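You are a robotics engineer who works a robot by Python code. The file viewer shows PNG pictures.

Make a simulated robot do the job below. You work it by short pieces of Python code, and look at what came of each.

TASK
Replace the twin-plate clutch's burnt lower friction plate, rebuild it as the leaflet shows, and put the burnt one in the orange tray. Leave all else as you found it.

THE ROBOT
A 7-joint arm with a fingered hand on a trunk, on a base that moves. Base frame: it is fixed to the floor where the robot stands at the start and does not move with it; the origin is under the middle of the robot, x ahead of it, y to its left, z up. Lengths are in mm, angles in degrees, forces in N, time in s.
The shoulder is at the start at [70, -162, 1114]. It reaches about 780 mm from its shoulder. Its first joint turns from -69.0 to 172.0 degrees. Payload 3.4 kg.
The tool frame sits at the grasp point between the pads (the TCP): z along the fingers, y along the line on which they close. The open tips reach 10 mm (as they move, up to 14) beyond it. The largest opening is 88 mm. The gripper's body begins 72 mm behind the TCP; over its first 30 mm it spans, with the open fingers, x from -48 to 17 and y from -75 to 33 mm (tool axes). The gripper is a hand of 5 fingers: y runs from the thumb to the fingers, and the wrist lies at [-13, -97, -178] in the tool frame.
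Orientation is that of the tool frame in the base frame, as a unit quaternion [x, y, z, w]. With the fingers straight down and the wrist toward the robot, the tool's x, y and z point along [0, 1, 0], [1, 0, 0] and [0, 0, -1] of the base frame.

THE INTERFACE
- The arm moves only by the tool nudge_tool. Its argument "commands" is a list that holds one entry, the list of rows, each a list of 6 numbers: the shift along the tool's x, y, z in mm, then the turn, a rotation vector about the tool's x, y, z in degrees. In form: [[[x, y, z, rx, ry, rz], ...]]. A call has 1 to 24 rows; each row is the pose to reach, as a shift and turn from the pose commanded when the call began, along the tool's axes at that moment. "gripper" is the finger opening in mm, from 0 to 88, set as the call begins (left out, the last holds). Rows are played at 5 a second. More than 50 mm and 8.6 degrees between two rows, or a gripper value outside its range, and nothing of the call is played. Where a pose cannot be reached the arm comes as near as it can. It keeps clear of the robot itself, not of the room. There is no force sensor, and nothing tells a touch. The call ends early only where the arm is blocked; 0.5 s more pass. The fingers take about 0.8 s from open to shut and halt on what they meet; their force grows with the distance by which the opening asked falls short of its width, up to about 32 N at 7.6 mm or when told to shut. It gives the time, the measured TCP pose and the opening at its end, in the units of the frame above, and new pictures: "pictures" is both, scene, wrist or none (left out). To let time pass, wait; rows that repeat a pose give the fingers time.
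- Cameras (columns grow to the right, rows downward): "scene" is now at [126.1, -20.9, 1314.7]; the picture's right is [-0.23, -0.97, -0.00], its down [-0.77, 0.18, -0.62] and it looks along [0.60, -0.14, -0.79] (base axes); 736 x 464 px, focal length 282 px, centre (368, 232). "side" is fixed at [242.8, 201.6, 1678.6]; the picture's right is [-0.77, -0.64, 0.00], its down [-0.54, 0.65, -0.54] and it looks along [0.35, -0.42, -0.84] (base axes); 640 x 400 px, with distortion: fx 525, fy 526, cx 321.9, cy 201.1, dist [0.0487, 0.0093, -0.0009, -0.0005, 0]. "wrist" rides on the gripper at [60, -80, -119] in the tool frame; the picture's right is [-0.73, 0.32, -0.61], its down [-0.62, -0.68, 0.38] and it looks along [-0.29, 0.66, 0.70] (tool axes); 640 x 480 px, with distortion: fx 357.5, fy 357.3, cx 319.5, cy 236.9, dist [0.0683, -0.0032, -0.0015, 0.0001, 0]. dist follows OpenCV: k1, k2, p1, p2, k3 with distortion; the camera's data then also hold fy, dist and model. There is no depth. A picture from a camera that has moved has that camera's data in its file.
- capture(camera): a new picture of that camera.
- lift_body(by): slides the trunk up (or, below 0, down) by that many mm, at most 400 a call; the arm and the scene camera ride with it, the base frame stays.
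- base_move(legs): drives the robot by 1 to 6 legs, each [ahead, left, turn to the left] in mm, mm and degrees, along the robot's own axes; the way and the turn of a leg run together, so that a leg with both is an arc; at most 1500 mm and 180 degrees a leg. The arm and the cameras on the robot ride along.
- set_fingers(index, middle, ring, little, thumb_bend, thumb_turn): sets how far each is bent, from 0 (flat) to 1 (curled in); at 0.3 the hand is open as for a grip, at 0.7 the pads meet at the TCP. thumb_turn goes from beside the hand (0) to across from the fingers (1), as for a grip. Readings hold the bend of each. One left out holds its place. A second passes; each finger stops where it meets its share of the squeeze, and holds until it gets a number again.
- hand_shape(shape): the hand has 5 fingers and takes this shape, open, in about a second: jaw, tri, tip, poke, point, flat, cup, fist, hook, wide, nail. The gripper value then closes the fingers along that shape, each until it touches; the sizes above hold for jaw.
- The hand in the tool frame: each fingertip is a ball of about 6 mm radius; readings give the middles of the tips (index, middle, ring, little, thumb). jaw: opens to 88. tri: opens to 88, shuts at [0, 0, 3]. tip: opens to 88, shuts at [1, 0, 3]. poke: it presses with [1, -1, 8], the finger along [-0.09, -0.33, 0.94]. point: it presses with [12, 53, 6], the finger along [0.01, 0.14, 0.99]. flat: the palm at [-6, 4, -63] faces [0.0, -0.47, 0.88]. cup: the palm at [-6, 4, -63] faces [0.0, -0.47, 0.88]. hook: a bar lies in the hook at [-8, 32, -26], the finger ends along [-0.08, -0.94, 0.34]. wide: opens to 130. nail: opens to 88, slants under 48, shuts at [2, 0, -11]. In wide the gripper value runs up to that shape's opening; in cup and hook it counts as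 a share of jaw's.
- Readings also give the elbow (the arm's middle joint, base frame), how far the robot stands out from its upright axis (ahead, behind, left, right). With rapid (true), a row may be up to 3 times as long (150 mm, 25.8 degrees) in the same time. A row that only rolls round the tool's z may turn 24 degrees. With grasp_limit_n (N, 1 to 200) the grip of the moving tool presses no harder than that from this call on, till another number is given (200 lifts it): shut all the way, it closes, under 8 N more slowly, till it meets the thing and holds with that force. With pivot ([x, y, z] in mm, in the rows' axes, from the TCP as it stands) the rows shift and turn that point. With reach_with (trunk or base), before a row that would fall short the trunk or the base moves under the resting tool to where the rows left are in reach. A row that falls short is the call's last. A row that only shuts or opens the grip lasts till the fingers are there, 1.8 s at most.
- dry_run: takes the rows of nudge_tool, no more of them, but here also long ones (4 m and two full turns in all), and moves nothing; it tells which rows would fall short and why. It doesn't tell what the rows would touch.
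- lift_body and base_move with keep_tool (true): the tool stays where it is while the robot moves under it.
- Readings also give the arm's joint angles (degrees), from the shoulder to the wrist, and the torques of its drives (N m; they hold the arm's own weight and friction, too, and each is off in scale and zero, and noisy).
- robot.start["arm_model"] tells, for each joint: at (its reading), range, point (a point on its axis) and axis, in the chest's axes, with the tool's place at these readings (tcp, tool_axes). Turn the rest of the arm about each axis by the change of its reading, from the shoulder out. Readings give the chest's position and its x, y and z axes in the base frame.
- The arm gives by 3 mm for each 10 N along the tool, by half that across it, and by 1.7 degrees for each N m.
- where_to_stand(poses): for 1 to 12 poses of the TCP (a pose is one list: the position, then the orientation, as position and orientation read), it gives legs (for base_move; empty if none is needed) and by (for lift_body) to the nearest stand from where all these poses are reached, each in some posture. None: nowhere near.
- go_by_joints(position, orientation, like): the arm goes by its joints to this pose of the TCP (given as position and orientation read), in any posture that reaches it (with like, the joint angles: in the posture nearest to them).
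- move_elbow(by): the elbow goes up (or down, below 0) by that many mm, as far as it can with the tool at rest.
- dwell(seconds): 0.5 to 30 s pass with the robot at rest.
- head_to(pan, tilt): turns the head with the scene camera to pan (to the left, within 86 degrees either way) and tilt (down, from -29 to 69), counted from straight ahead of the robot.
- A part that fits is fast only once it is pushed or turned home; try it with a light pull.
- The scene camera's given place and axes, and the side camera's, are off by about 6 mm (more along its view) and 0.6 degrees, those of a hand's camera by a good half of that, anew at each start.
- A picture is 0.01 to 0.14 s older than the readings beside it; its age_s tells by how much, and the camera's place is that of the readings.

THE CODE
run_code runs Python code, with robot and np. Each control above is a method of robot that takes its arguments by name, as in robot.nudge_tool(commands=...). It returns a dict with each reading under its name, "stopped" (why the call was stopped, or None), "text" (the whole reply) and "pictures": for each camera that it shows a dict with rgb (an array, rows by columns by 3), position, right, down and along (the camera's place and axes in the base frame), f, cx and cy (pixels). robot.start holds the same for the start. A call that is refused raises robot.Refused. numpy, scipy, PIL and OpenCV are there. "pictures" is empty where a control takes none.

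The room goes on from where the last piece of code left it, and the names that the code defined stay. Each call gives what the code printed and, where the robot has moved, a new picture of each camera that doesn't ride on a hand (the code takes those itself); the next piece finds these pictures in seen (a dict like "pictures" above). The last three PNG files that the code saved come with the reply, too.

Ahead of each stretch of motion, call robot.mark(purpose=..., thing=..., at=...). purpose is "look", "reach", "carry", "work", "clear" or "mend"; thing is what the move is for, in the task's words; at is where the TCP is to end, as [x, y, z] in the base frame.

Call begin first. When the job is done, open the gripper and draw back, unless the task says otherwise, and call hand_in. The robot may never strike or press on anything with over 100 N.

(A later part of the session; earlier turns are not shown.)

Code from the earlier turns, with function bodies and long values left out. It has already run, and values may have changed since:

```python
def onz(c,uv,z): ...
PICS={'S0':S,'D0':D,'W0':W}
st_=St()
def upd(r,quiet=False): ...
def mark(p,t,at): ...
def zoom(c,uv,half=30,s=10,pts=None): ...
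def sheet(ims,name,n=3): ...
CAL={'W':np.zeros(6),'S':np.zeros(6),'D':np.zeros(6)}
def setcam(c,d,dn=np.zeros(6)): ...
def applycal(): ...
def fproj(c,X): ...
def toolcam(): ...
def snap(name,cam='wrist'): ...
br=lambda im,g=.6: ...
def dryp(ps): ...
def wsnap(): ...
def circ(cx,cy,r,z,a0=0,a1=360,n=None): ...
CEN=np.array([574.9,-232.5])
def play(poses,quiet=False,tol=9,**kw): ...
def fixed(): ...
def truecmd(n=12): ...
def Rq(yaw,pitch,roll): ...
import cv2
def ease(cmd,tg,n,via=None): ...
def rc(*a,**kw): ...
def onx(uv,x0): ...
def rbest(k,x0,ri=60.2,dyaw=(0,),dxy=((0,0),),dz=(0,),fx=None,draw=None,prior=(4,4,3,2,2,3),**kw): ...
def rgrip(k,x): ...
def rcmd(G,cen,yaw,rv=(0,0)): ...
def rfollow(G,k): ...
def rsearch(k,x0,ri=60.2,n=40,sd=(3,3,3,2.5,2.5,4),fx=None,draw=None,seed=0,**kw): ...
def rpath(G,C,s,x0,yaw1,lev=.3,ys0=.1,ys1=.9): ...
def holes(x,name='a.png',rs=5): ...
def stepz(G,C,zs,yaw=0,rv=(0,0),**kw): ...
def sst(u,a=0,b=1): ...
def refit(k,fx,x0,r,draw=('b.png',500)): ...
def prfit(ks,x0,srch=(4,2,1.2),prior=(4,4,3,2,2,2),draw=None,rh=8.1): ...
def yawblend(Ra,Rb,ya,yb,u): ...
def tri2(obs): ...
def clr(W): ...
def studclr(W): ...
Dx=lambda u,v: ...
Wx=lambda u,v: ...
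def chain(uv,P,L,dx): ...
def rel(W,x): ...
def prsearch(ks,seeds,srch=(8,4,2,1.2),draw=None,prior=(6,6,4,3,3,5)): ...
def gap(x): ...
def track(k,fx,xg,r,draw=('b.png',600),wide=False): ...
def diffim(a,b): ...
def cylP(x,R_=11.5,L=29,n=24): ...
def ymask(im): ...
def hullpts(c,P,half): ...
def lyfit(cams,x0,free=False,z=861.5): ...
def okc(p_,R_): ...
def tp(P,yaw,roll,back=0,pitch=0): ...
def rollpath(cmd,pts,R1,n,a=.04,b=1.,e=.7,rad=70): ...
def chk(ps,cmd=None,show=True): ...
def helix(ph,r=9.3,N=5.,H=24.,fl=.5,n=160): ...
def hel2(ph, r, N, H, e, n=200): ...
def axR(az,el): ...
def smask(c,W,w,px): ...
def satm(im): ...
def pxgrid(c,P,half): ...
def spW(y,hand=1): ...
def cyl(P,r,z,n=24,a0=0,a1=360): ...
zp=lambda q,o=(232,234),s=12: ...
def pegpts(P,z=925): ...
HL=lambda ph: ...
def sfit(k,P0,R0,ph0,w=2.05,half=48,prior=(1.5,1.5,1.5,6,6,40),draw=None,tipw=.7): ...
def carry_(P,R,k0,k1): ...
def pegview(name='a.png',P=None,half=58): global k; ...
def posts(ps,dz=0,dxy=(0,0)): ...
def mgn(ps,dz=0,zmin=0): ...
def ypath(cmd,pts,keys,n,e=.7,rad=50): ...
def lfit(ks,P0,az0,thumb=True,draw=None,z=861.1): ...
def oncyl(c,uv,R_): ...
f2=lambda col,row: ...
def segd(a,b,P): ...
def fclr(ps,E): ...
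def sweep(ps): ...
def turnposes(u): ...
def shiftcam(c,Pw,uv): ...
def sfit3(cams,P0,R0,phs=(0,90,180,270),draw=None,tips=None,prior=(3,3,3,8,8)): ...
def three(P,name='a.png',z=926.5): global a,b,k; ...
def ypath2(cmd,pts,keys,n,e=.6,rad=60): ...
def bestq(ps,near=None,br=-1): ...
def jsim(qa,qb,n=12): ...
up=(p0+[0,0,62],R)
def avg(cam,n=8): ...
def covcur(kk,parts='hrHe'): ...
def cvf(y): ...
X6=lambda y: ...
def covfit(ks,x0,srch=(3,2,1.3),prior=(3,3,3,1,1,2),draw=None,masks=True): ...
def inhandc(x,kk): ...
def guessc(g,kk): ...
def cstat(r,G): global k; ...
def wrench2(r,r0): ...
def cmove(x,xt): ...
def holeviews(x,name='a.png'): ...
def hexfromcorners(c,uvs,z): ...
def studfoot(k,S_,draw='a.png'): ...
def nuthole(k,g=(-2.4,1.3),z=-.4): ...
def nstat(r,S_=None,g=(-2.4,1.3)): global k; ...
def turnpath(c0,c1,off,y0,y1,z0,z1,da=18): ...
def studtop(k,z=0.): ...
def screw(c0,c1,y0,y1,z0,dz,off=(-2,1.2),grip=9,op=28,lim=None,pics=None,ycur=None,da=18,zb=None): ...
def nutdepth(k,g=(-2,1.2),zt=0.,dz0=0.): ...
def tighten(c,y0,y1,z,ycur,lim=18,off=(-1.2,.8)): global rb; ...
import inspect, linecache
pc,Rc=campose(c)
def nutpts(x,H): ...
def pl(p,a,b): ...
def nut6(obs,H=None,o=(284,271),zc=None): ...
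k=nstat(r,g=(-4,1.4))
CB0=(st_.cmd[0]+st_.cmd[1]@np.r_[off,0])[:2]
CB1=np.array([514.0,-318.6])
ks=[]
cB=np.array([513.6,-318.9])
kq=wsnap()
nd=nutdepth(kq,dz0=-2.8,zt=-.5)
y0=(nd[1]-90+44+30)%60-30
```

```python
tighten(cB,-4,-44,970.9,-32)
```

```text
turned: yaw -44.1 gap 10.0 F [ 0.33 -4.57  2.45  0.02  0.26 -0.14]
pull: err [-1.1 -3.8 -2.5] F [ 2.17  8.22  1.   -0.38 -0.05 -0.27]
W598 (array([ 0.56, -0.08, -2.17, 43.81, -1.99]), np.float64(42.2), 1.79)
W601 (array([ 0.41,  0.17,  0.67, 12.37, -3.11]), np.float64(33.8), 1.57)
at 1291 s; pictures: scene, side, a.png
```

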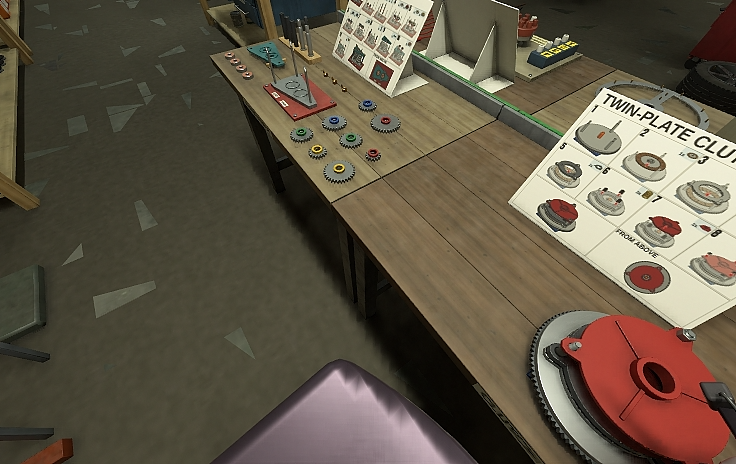

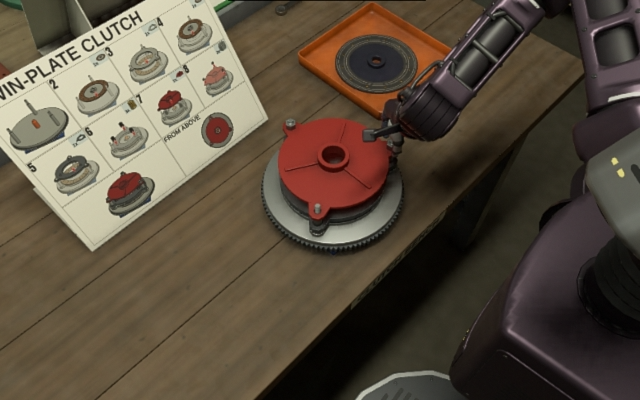

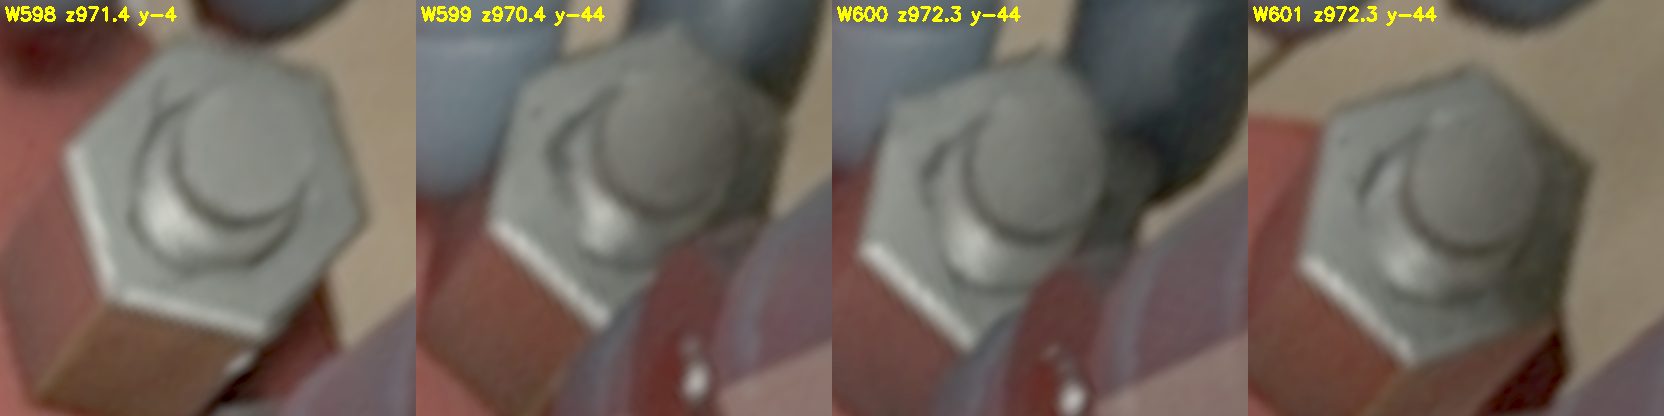

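```python
print(len(PICS)); ksn=[q for q in PICS if q[0]!='W']; print(ksn[-150:])
c=PICS[ksn[-1]]; print(c.keys())
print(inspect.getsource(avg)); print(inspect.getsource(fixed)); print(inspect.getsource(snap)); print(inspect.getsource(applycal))
```

```text
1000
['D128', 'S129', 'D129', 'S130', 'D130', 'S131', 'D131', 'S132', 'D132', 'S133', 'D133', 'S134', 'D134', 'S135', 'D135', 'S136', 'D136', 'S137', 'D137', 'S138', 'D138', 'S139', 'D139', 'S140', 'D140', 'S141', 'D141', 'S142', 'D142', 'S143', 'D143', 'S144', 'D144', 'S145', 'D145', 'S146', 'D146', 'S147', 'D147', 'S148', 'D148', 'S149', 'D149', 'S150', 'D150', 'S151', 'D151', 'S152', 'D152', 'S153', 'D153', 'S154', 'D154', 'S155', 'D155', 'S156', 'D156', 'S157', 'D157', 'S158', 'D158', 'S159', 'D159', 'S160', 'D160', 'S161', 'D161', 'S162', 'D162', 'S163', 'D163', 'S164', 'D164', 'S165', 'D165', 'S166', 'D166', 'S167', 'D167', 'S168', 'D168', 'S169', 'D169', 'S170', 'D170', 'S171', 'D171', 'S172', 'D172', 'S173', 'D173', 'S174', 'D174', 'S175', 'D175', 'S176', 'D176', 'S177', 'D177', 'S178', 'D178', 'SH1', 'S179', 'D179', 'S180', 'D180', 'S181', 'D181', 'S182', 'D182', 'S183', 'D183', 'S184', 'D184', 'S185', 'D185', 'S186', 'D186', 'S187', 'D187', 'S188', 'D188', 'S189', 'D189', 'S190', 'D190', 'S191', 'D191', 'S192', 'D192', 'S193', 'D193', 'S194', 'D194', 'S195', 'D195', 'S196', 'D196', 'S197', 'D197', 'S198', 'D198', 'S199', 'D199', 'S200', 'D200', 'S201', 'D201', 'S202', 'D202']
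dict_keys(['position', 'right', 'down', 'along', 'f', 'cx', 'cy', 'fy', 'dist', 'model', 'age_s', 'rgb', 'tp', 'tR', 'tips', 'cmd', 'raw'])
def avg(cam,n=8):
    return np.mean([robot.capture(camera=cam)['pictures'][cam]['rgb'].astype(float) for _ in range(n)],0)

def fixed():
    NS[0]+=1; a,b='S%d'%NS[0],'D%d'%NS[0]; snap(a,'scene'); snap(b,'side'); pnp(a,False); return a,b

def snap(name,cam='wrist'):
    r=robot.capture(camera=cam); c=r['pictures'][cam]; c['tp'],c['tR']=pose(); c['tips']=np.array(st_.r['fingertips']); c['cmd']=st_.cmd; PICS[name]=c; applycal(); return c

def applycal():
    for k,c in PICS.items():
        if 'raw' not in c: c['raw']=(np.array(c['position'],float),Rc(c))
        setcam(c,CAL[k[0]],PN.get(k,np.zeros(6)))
at 1291 s; pictures: none, as the robot has not moved
```

```python
Ds=[q for q in PICS if q[0]=='D' and q[1:].isdigit()]
vals=[]
for q in Ds:
    c=PICS[q]; uv=fproj(c,np.array([[493,-34,858.]]))[0]; u,v=np.round(uv).astype(int)
    vals.append((q,c['rgb'][v-2:v+3,u-2:u+3].mean((0,1)).round().astype(int).tolist(),np.round(c['tp']).astype(int).tolist()))
for v in vals[140:190]: print(v)
```

```text
Traceback (most recent call last):
  File "code730", line 5, in <module>
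    vals.append((q,c['rgb'][v-2:v+3,u-2:u+3].mean((0,1)).round().astype(int).tolist(),np.round(c['tp']).astype(int).tolist()))
                                                                                               ~^^^^^^
KeyError: 'tp'
at 1291 s; pictures: none, as the robot has not moved
```

```python
tiles=[]
for q in Ds[143:191]:
    c=PICS[q]; uv=fproj(c,np.array([[493,-34,858.]]))[0]
    im=br(zoom(c,uv,50,2),.7).copy(); cv2.putText(im,q,(5,195),0,.6,(0,255,0),2); tiles.append(im)
sheet(tiles,'a.png',8)
```

```text
at 1291 s; pictures: a.png
```

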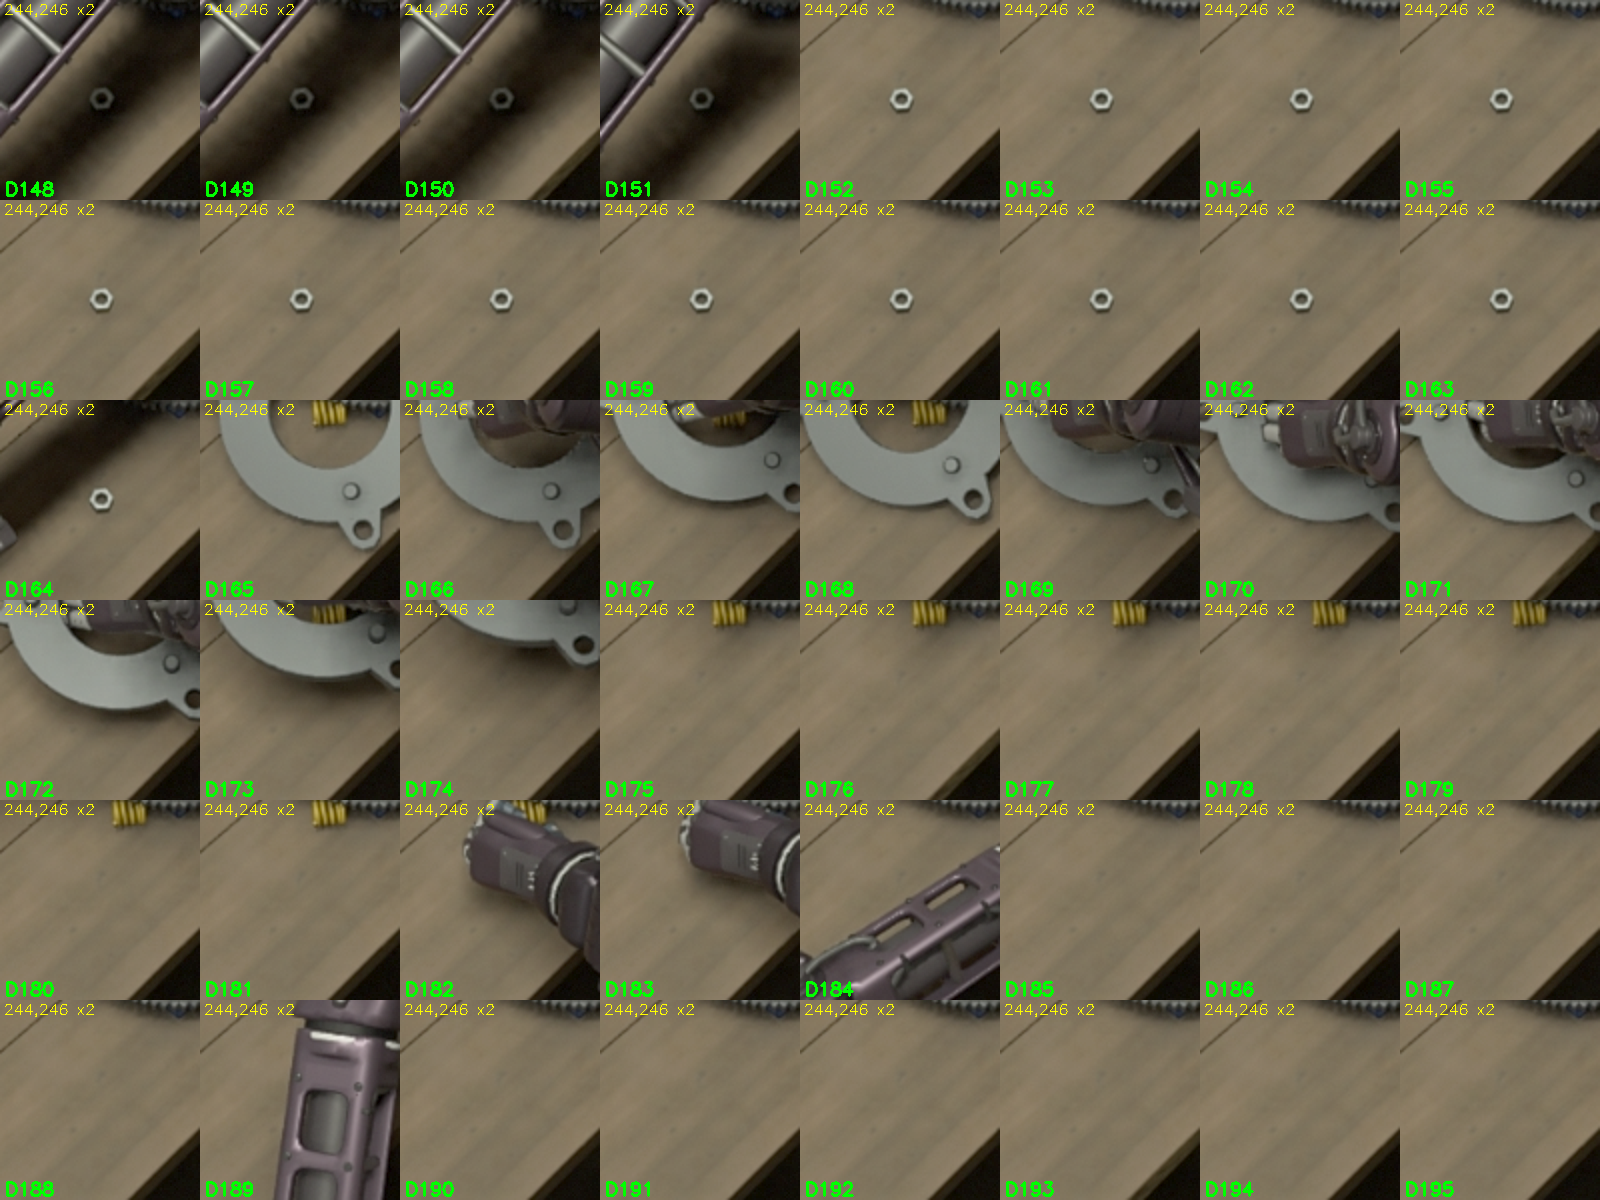

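```python
p,R=st_.cmd
mark('clear','second nut',(500,-325,1030))
r=play(ease(st_.cmd,(np.array([500,-325,1030.]),R),6,via=(p[0],p[1],1020)))
k=wsnap(); cv2.imwrite('b.png',br(PICS[k]['rgb'],.8)[...,::-1])
SC_={}
def hscan(pan,tilt,n=10,name=None):
    r=robot.head_to(pan=pan,tilt=tilt); upd(r,True)
    c=dict(robot.capture(camera='scene')['pictures']['scene']); c['avg']=avg('scene',n); c['rgb']=np.clip(c['avg'],0,255).astype('u1'); c['raw']=(np.array(c['position'],float),Rc(c)); setcam(c,CAL['S'],np.zeros(6))
    name=name or 'H%d_%d'%(pan,tilt); SC_[name]=c; return c
def up(c,fn,s=2,g=.55,box=None):
    im=c['avg'] if 'avg' in c else c['rgb'].astype(float)
    if box: im=im[box[1]:box[3],box[0]:box[2]]
    im=cv2.resize(im.astype('f4'),None,fx=s,fy=s,interpolation=cv2.INTER_CUBIC); im=np.clip(255*(np.clip(im,0,255)/255)**g,0,255).astype('u1')
    if fn: cv2.imwrite(fn,im[...,::-1])
    return im
mark('look','lost third nut',st_.cmd[0])
c=hscan(86,69); up(c,'a.png'); print(c['position'])
```

```text
t=1292.0 p [ 510.  -323.1 1024.7] yaw -44.0 z-ax [-0.65  0.35] gap 28.5 q [130.8, 54.9, -146.6, 140.7, 56.9, -80.9, 129.9]  
   err [10.   1.9 -5.3] [0.35 0.65 0.05]
!! time: 1292.0
position: [510.0, -323.1, 1024.7]
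orientation: [0.92, 0.391, -0.004, -0.005]
finger_gap: 28.5
shape: tri
bend: [0.56, 0.57, 0.95, 0.96, 0.57, 1.0]
fingertips: [[7.6, 20.1, 3.6], [-6.7, 20.5, 3.3], [-21.2, -6.2, -46.0], [-31.4, -6.5, -52.4], [0.2, -20.9, 2.9]]
joint angles: [130.8, 54.9, -146.6, 140.7, 56.9, -80.9, 129.9]
joint torques: [6.06, -4.66, 0.26, -0.73, -0.19, -0.34, -0.06]
elbow: [346.8, -471.7, 1334.9]
out of reach, approached as far as the arm can: row 5 (row 5: joint 3, 6 at its end (1 is at the shoulder); short by 9.0 mm and 0.0 degrees)
joints allow a turn about the tool's z of: [0.0, -180.0]
trunk travel left (down, up): [-714.0, 226.0]
robot x, y, heading: [115.7, -66.7, 0.1]
stands out: [434.0, 261.0, 261.0, 479.0]
chest position: [116.9, -69.6, 1229.2]
chest axes: [[1.0, 0.0004, -0.0006], [-0.0004, 1.0, 0.0018], [0.0006, -0.0018, 1.0]]
head pan, tilt: [50.0, 54.9]
Traceback (most recent call last):
  File "code732", line 3, in <module>
    r=play(ease(st_.cmd,(np.array([500,-325,1030.]),R),6,via=(p[0],p[1],1020)))
  File "code58", line 9, in play
    if r['stopped'] or np.linalg.norm(e)>tol: print('!!',r['text']); raise RuntimeError('stopped/short')
                                                                     ^^^^^^^^^^^^^^^^^^^^^^^^^^^^^^^^^^^
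RuntimeError: stopped/short
at 1292 s; pictures: scene, side
```

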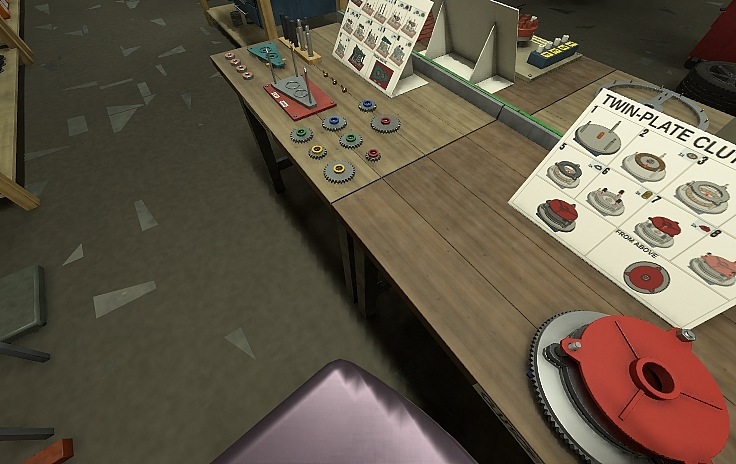

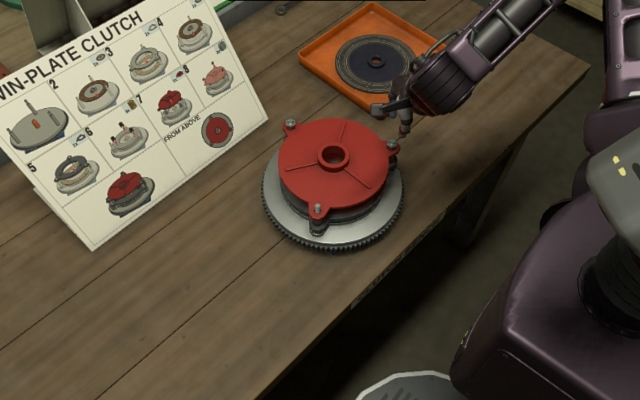

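```python
print(truecmd(20)); print(st_.cmd)
k=wsnap(); cv2.imwrite('b.png',br(PICS[k]['rgb'],.8)[...,::-1])
SC_={}
def hgrab(name,n=10):
    c=dict(robot.capture(camera='scene')['pictures']['scene']); c['avg']=avg('scene',n); c['rgb']=np.clip(c['avg'],0,255).astype('u1'); c['raw']=(np.array(c['position'],float),Rc(c)); setcam(c,CAL['S'],np.zeros(6)); SC_[name]=c; return c
def hscan(pan,tilt,n=10,name=None):
    r=robot.head_to(pan=pan,tilt=tilt); upd(r,True); return hgrab(name or 'H%d_%d'%(pan,tilt),n)
def upimg(c,fn,s=2,g=.55,box=None):
    im=c['avg'] if 'avg' in c else c['rgb'].astype(float)
    if box: im=im[box[1]:box[3],box[0]:box[2]]
    im=cv2.resize(im.astype('f4'),None,fx=s,fy=s,interpolation=cv2.INTER_CUBIC); im=np.clip(255*(np.clip(im,0,255)/255)**g,0,255).astype('u1')
    if fn: cv2.imwrite(fn,im[...,::-1])
    return im
c=hgrab('H50_55',16); upimg(c,'a.png'); print(c['position'])
```

```text
(array([ 509.5 , -321.93, 1023.03]), array([[ 0.7 ,  0.72, -0.02],
       [ 0.72, -0.7 ,  0.02],
       [-0.01, -0.03, -1.  ]]), np.float64(0.4184864249500899))
(array([ 500., -325., 1030.]), array([[ 0.69,  0.72,  0.  ],
       [ 0.72, -0.69,  0.  ],
       [ 0.  ,  0.  , -1.  ]]))
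[ 218.94  -14.75 1421.73]
at 1292 s; pictures: scene, side, b.png, a.png
```

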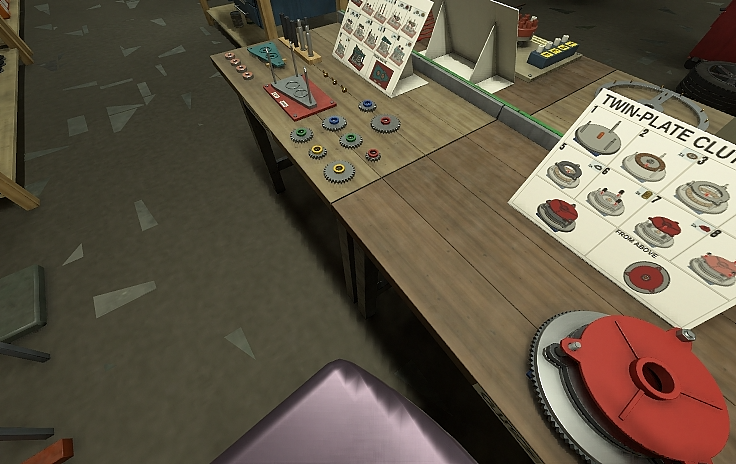

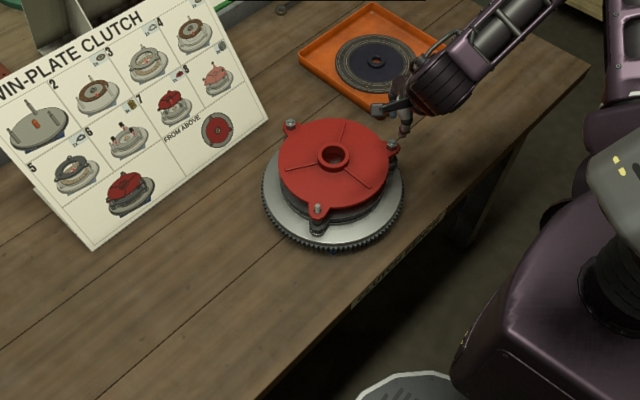

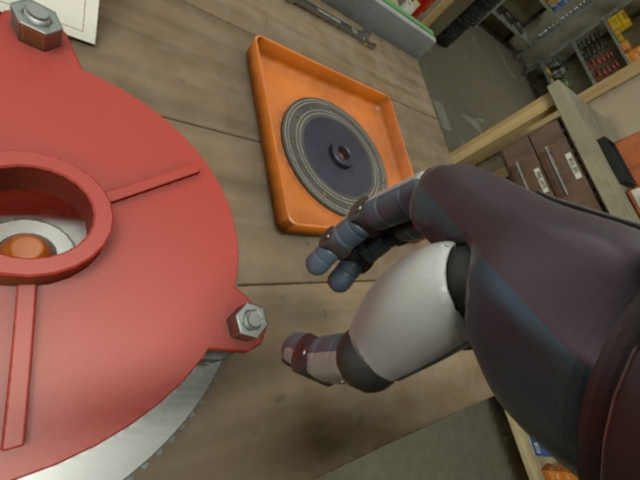

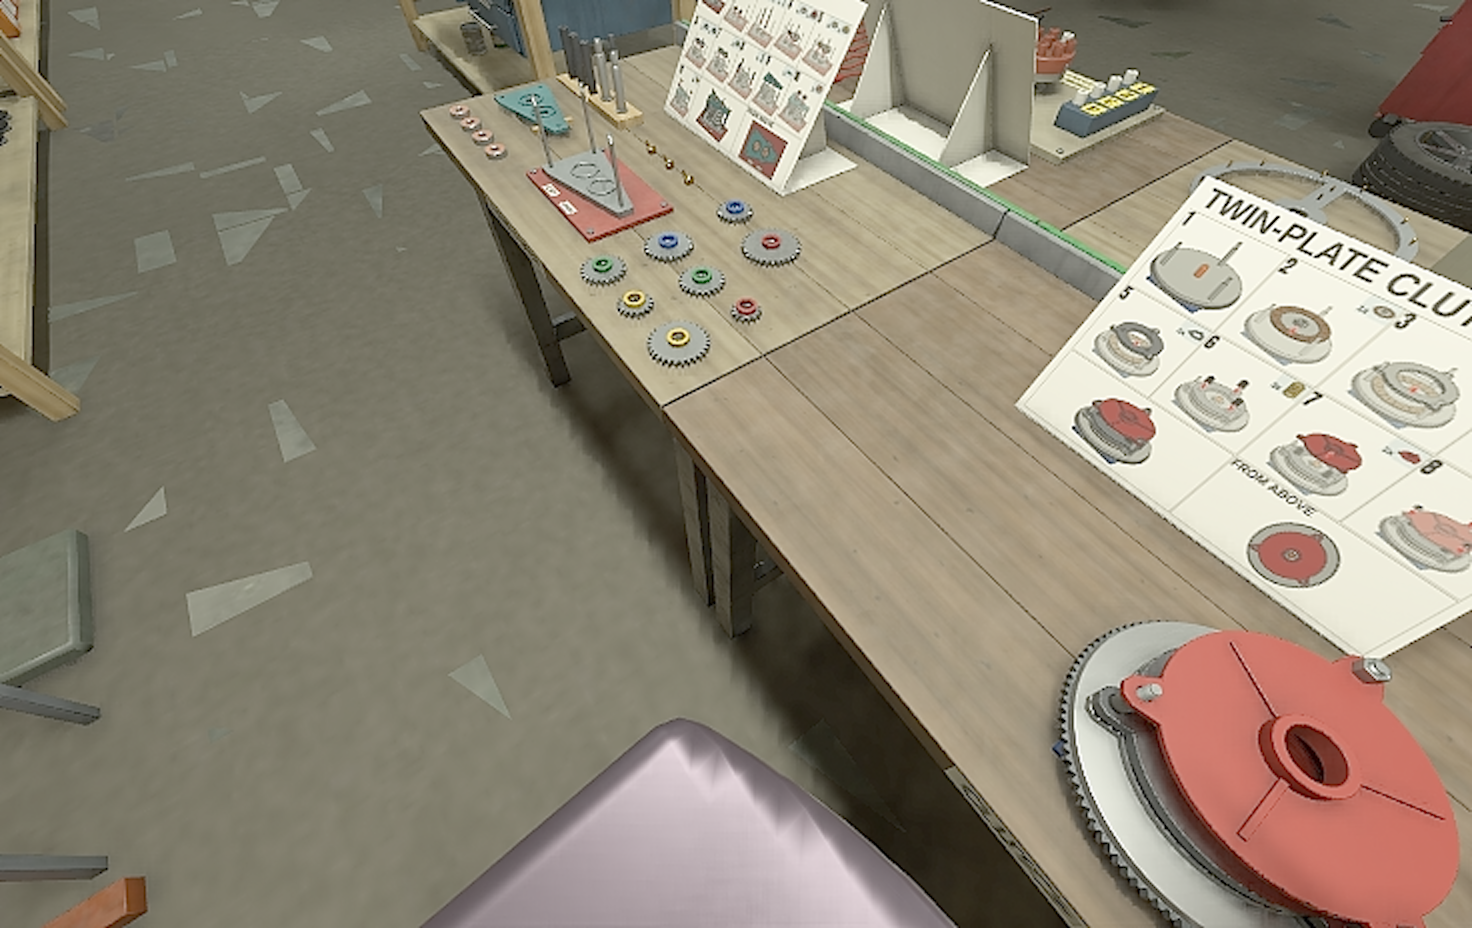

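```python
st_.cmd=truecmd(40)[:2]; print(st_.cmd)
c=SC_['H50_55']
for uv in ((200,124.5),(382,285),(108,367)): print(uv,onz(c,uv,6))
sheet([upimg(c,None,12,.5,(175,100,225,150)),upimg(c,None,12,.4,(358,260,408,310)),upimg(c,None,4,.35,(340,310,490,460))],'a.png',3)
```

```text
(array([ 509.48, -321.92, 1023.02]), array([[ 0.7 ,  0.71, -0.03],
       [ 0.72, -0.7 ,  0.02],
       [-0.01, -0.03, -1.  ]]))
(200, 124.5) [ 480.64 2486.21    6.  ]
(382, 285) [690.97 428.3    6.  ]
(108, 367) [-542.93  927.55    6.  ]
at 1292 s; pictures: scene, side, a.png
```

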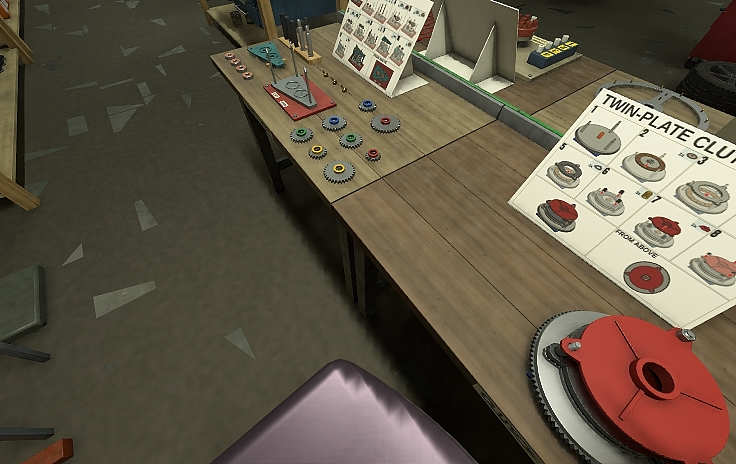

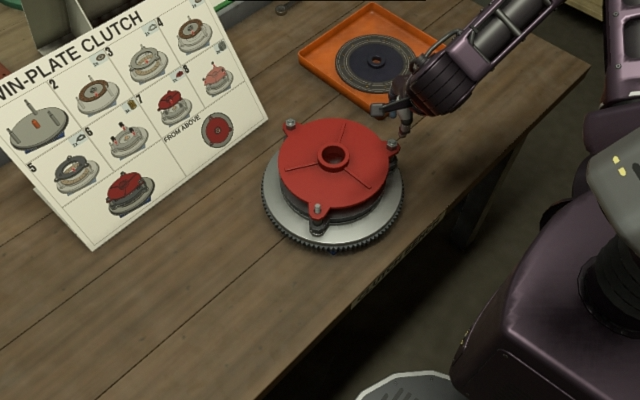

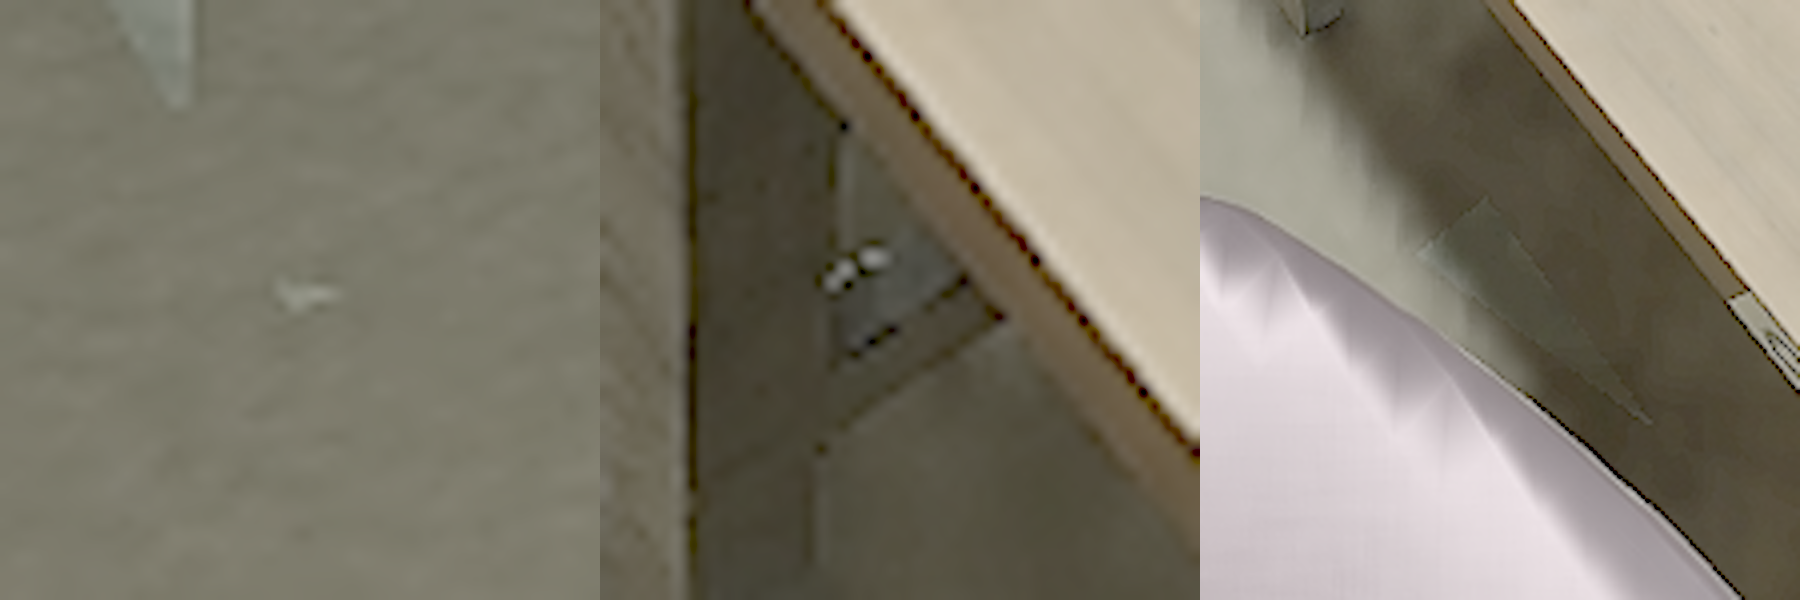

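```python
mark('look','lost third nut',st_.cmd[0])
c=hscan(86,69,16); upimg(c,'a.png'); print(c['position'])
```

```text
[ 174.53  -13.7  1405.53]
at 1293 s; pictures: scene, side, a.png
```

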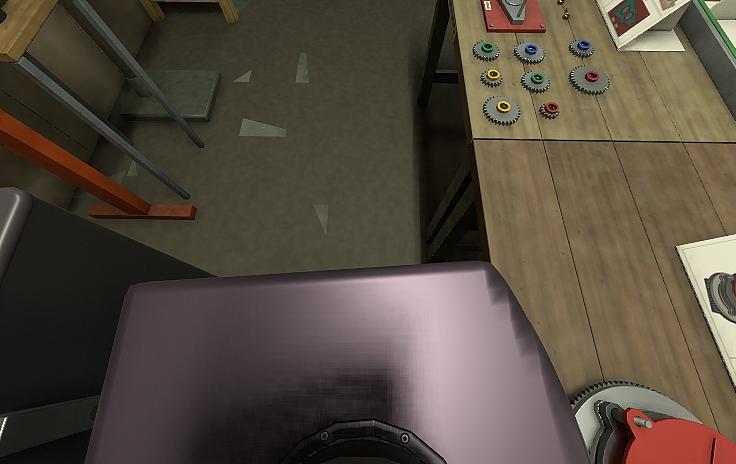

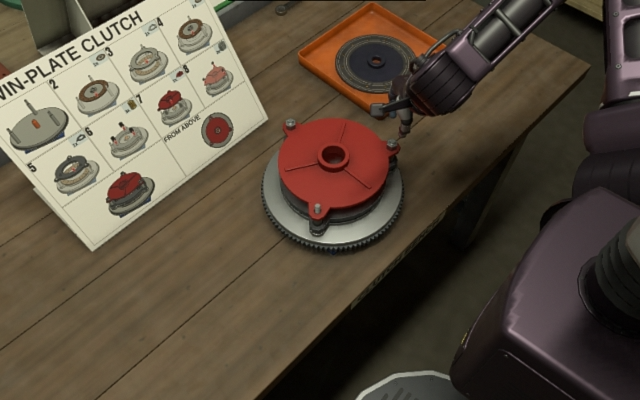

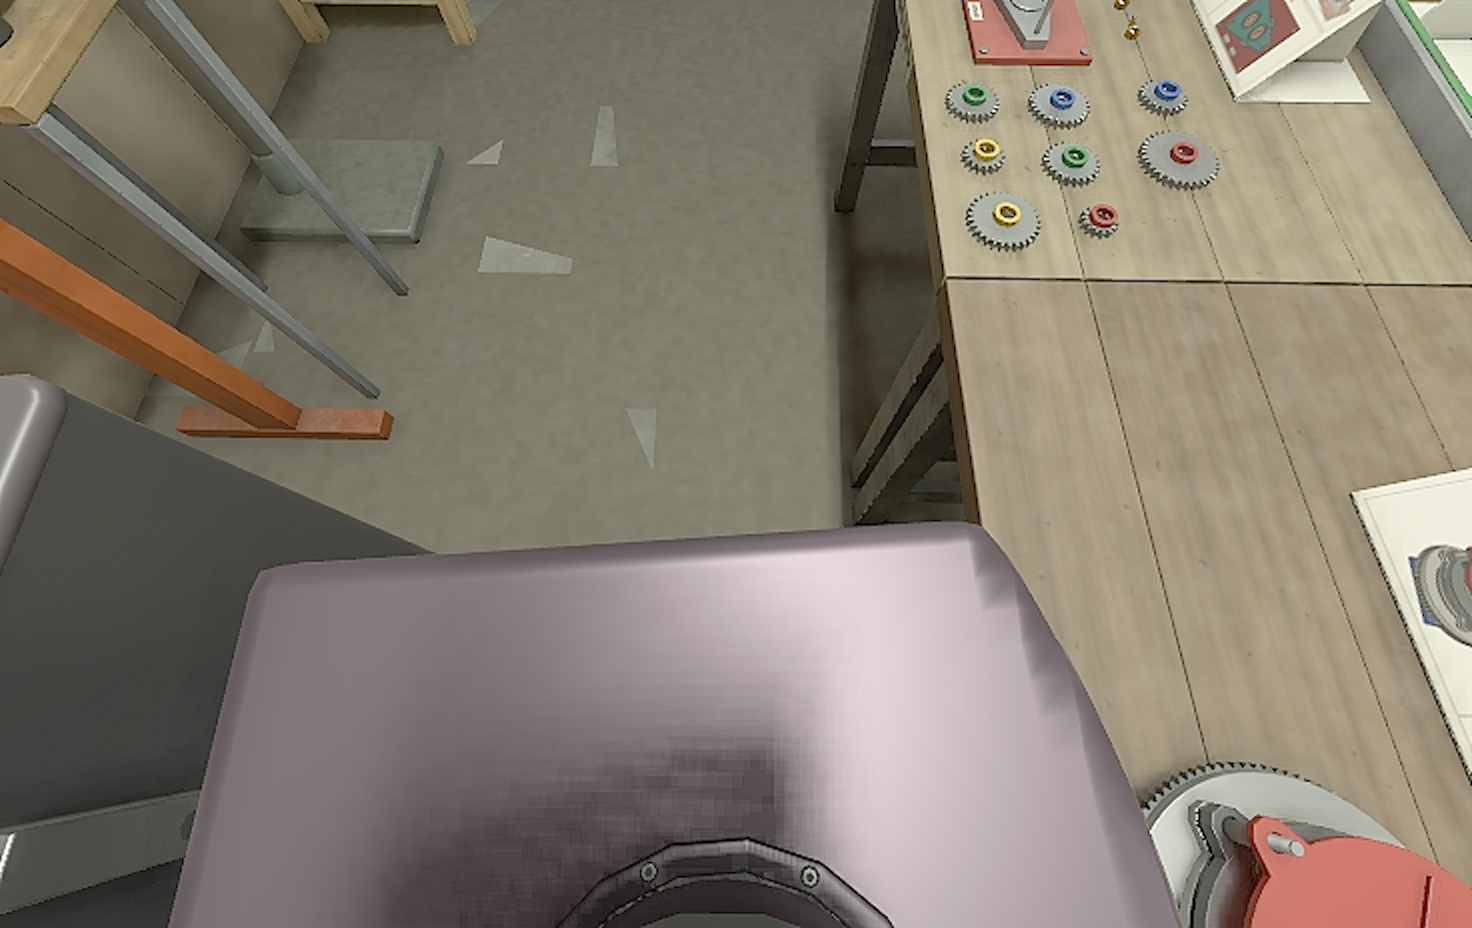

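```python
c=hscan(-10,69,16); upimg(c,'a.png',g=.45); print(c['position'])
```

```text
[ 223.56  -84.23 1405.43]
at 1296 s; pictures: scene, side, a.png
```

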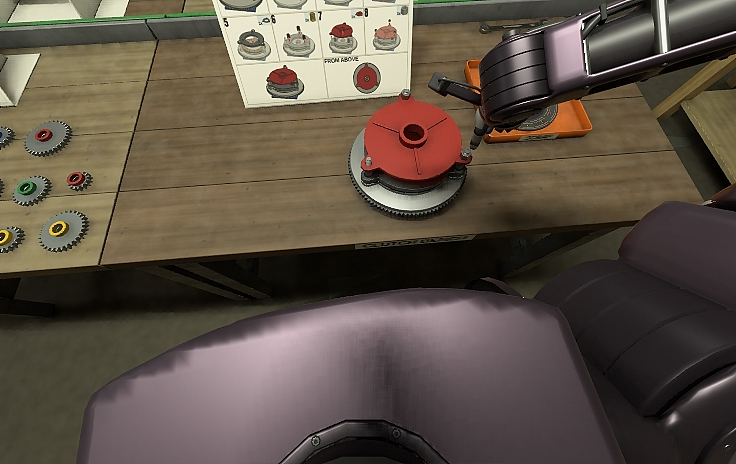

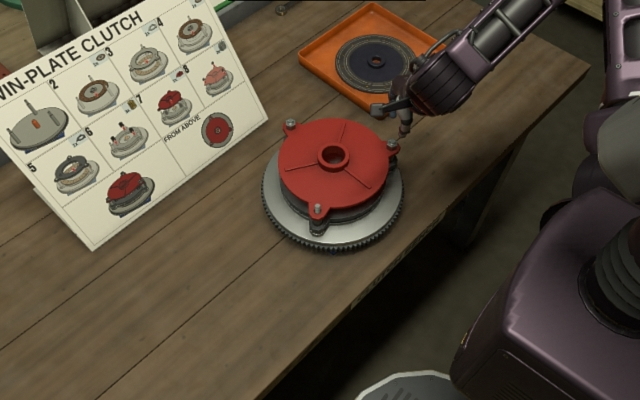

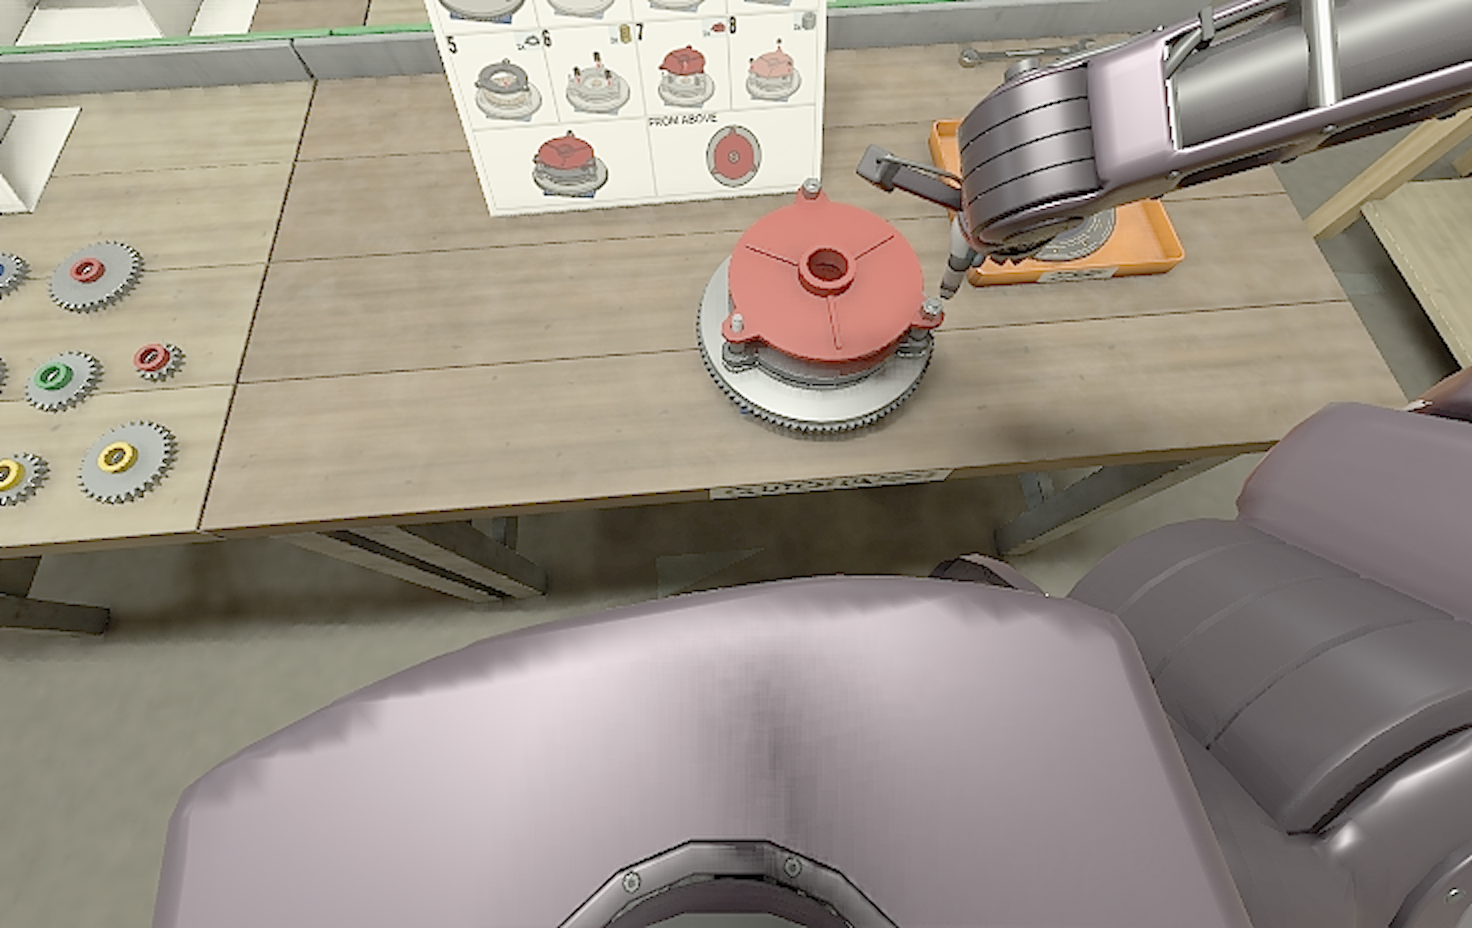

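```python
def camat(p,R):
    cc=dict(PICS['W2']); tcm=toolcam(); Rt=Rc(tcm)
    cc['position']=p+R@np.array(tcm['position']); cc['right'],cc['down'],cc['along']=(R@Rt.T).T; return cc
HM=None
hm=np.zeros((480,640),'u1'); cv2.fillPoly(hm,[np.array([(305,262),(350,210),(420,172),(470,165),(640,220),(640,480),(575,480),(480,400),(470,350),(380,392),(280,365),(280,335),(345,335),(330,290)])],1)
def preview(p,R,label=''):
    c=camat(p,R); im=np.full((480,640,3),60,'u1'); im[hm>0]=(90,40,90)
    def pl_(P,col,th=1):
        P=np.array(P,float); Q=np.vstack([np.linspace(a_,b_,25) for a_,b_ in zip(P[:-1],P[1:])]); d=(Q-c['position'])@np.array([c['right'],c['down'],c['along']]).T
        ok=(d[:,2]>10)&(np.hypot(d[:,0],d[:,1])<1.4*d[:,2])
        if ok.any():
            for u in fproj(c,Q[ok]): cv2.circle(im,(int(u[0]),int(u[1])),th,col,-1)
    for x in range(-1000,1501,250): pl_([(x,y,0) for y in range(-1500,1501,250)],(0,140,0),0)
    for y in range(-1500,1501,250): pl_([(x,y,0) for x in range(-1000,1501,250)],(0,140,0),0)
    pl_([(470,550,850),(362,-740,850),(1100,-800,850)],(255,160,0)); bx=np.array(st_.r['robot x, y, heading'])
    pl_(circ(CEN[0],CEN[1],132,873,0,360,24),(255,255,255)); pl_([(489,-136,850),(671,-147,850),(661,-329,850),(479,-318,850),(489,-136,850)],(0,120,255))
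    pl_(circ(bx[0],bx[1],261,0,0,360,24),(255,0,0)); pl_(circ(bx[0],bx[1],261,300,0,360,24),(255,100,100)); pl_([(bx[0],bx[1],0),(bx[0],bx[1],1300)],(255,0,255),2)
    cv2.putText(im,label+str(np.round(c['position'])),(5,20),0,.6,(255,255,0),2); return im
cands=[((410,-420,890),90,0,0),((400,-400,890),70,0,0),((380,-420,900),90,0,-25),((380,-420,900),90,-25,0)]
sheet([preview(np.array(p_,float),Rq(y_,pi_,ro_),str((y_,pi_,ro_))) for p_,y_,pi_,ro_ in cands],'a.png',2)
for p_,y_,pi_,ro_ in cands: print(p_,y_,pi_,ro_,mgn((np.array(p_,float),Rq(y_,pi_,ro_))))
```

```text
(410, -420, 890) 90 0 0  29(1238)
(400, -400, 890) 70 0 0  31(1242)
(380, -420, 900) 90 0 -25  27(1229)
(380, -420, 900) 90 -25 0   6(1196)
at 1296 s; pictures: a.png
```

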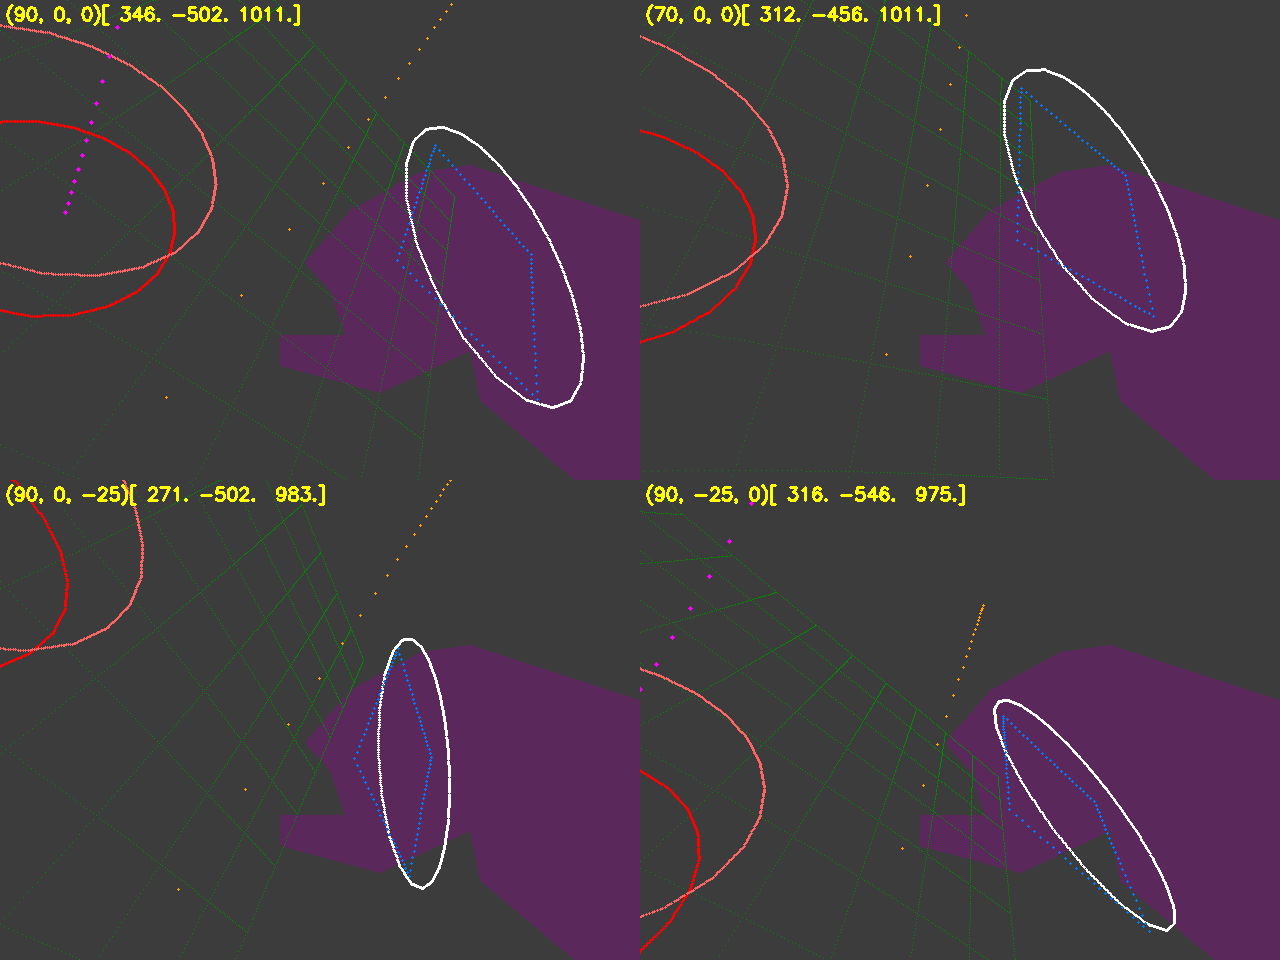

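```python
cands=[((400,-430,880),20,0,0),((380,-440,880),25,-12,0),((300,-470,900),90,0,0),((250,-500,900),130,0,0)]
sheet([preview(np.array(p_,float),Rq(y_,pi_,ro_),str((y_,pi_,ro_))) for p_,y_,pi_,ro_ in cands],'a.png',2)
for p_,y_,pi_,ro_ in cands: print(p_,y_,pi_,ro_,mgn((np.array(p_,float),Rq(y_,pi_,ro_))))
ps=ypath2(st_.cmd,[(480,-400,1000),(400,-430,885)],[(0,-44.5,0),(.5,-5,0),(1,20,0)],14); print(chk(ps)); print(dryp(ps))
```

```text
(400, -430, 880) 20 0 0  21(1308)
(380, -440, 880) 25 -12 0  17(1244)
(300, -470, 900) 90 0 0  26(1268)
(250, -500, 900) 130 0 0  18(1295)
[ 507. -328. 1021.] 6 3.0 cam [ 488. -229. 1140.] stud 34 zmin 1018
[ 504. -336. 1019.] 9 3.7 cam [ 478. -239. 1138.] stud 34 zmin 1015
[ 500. -346. 1016.] 11 4.6 cam [ 467. -252. 1135.] stud 36 zmin 1012
[ 495. -358. 1012.] 14 5.3 cam [ 453. -267. 1131.] stud 40 zmin 1008
[ 489. -371. 1006.] 16 5.8 cam [ 438. -285. 1125.] stud 46 zmin 1002
[ 481. -384.  997.] 17 6.1 cam [ 421. -304. 1116.] stud 54 zmin 993
[ 471. -396.  985.] 19 6.2 cam [ 403. -322. 1104.] stud 64 zmin 982
[ 460. -405.  971.] 21 6.0 cam [ 385. -340. 1090.] stud 75 zmin 967
[ 448. -412.  955.] 21 5.7 cam [ 367. -354. 1074.] stud 84 zmin 951
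[ 437. -416.  938.] 21 5.2 cam [ 350. -366. 1057.] stud 93 zmin 934
[ 425. -420.  922.] 20 4.6 cam [ 335. -377. 1041.] stud 102 zmin 918
[ 415. -424.  907.] 18 3.8 cam [ 322. -387. 1026.] stud 112 zmin 903
[ 406. -428.  894.] 16 2.9 cam [ 312. -395. 1013.] stud 120 zmin 891
[ 400. -430.  885.] 12 2.0 cam [ 304. -401. 1004.] stud 126 zmin 881
[21.3  6.2]
would fall short: row 1, 2 (row 1: joint 3, 6 at its end (1 is at the shoulder); short by 5.0 mm and 2.0 degrees; another posture of the arm reaches the last pose; with reach_with the robot looks for a place from which the rows are in reach)
fingertips at the last pose, as now bent (base frame): [[419.0, -419.0, 880.0], [424.0, -432.0, 882.0], [404.0, -453.0, 931.0], [408.0, -463.0, 937.0], [383.0, -439.0, 882.0]]
at 1296 s; pictures: scene, side, a.png
```

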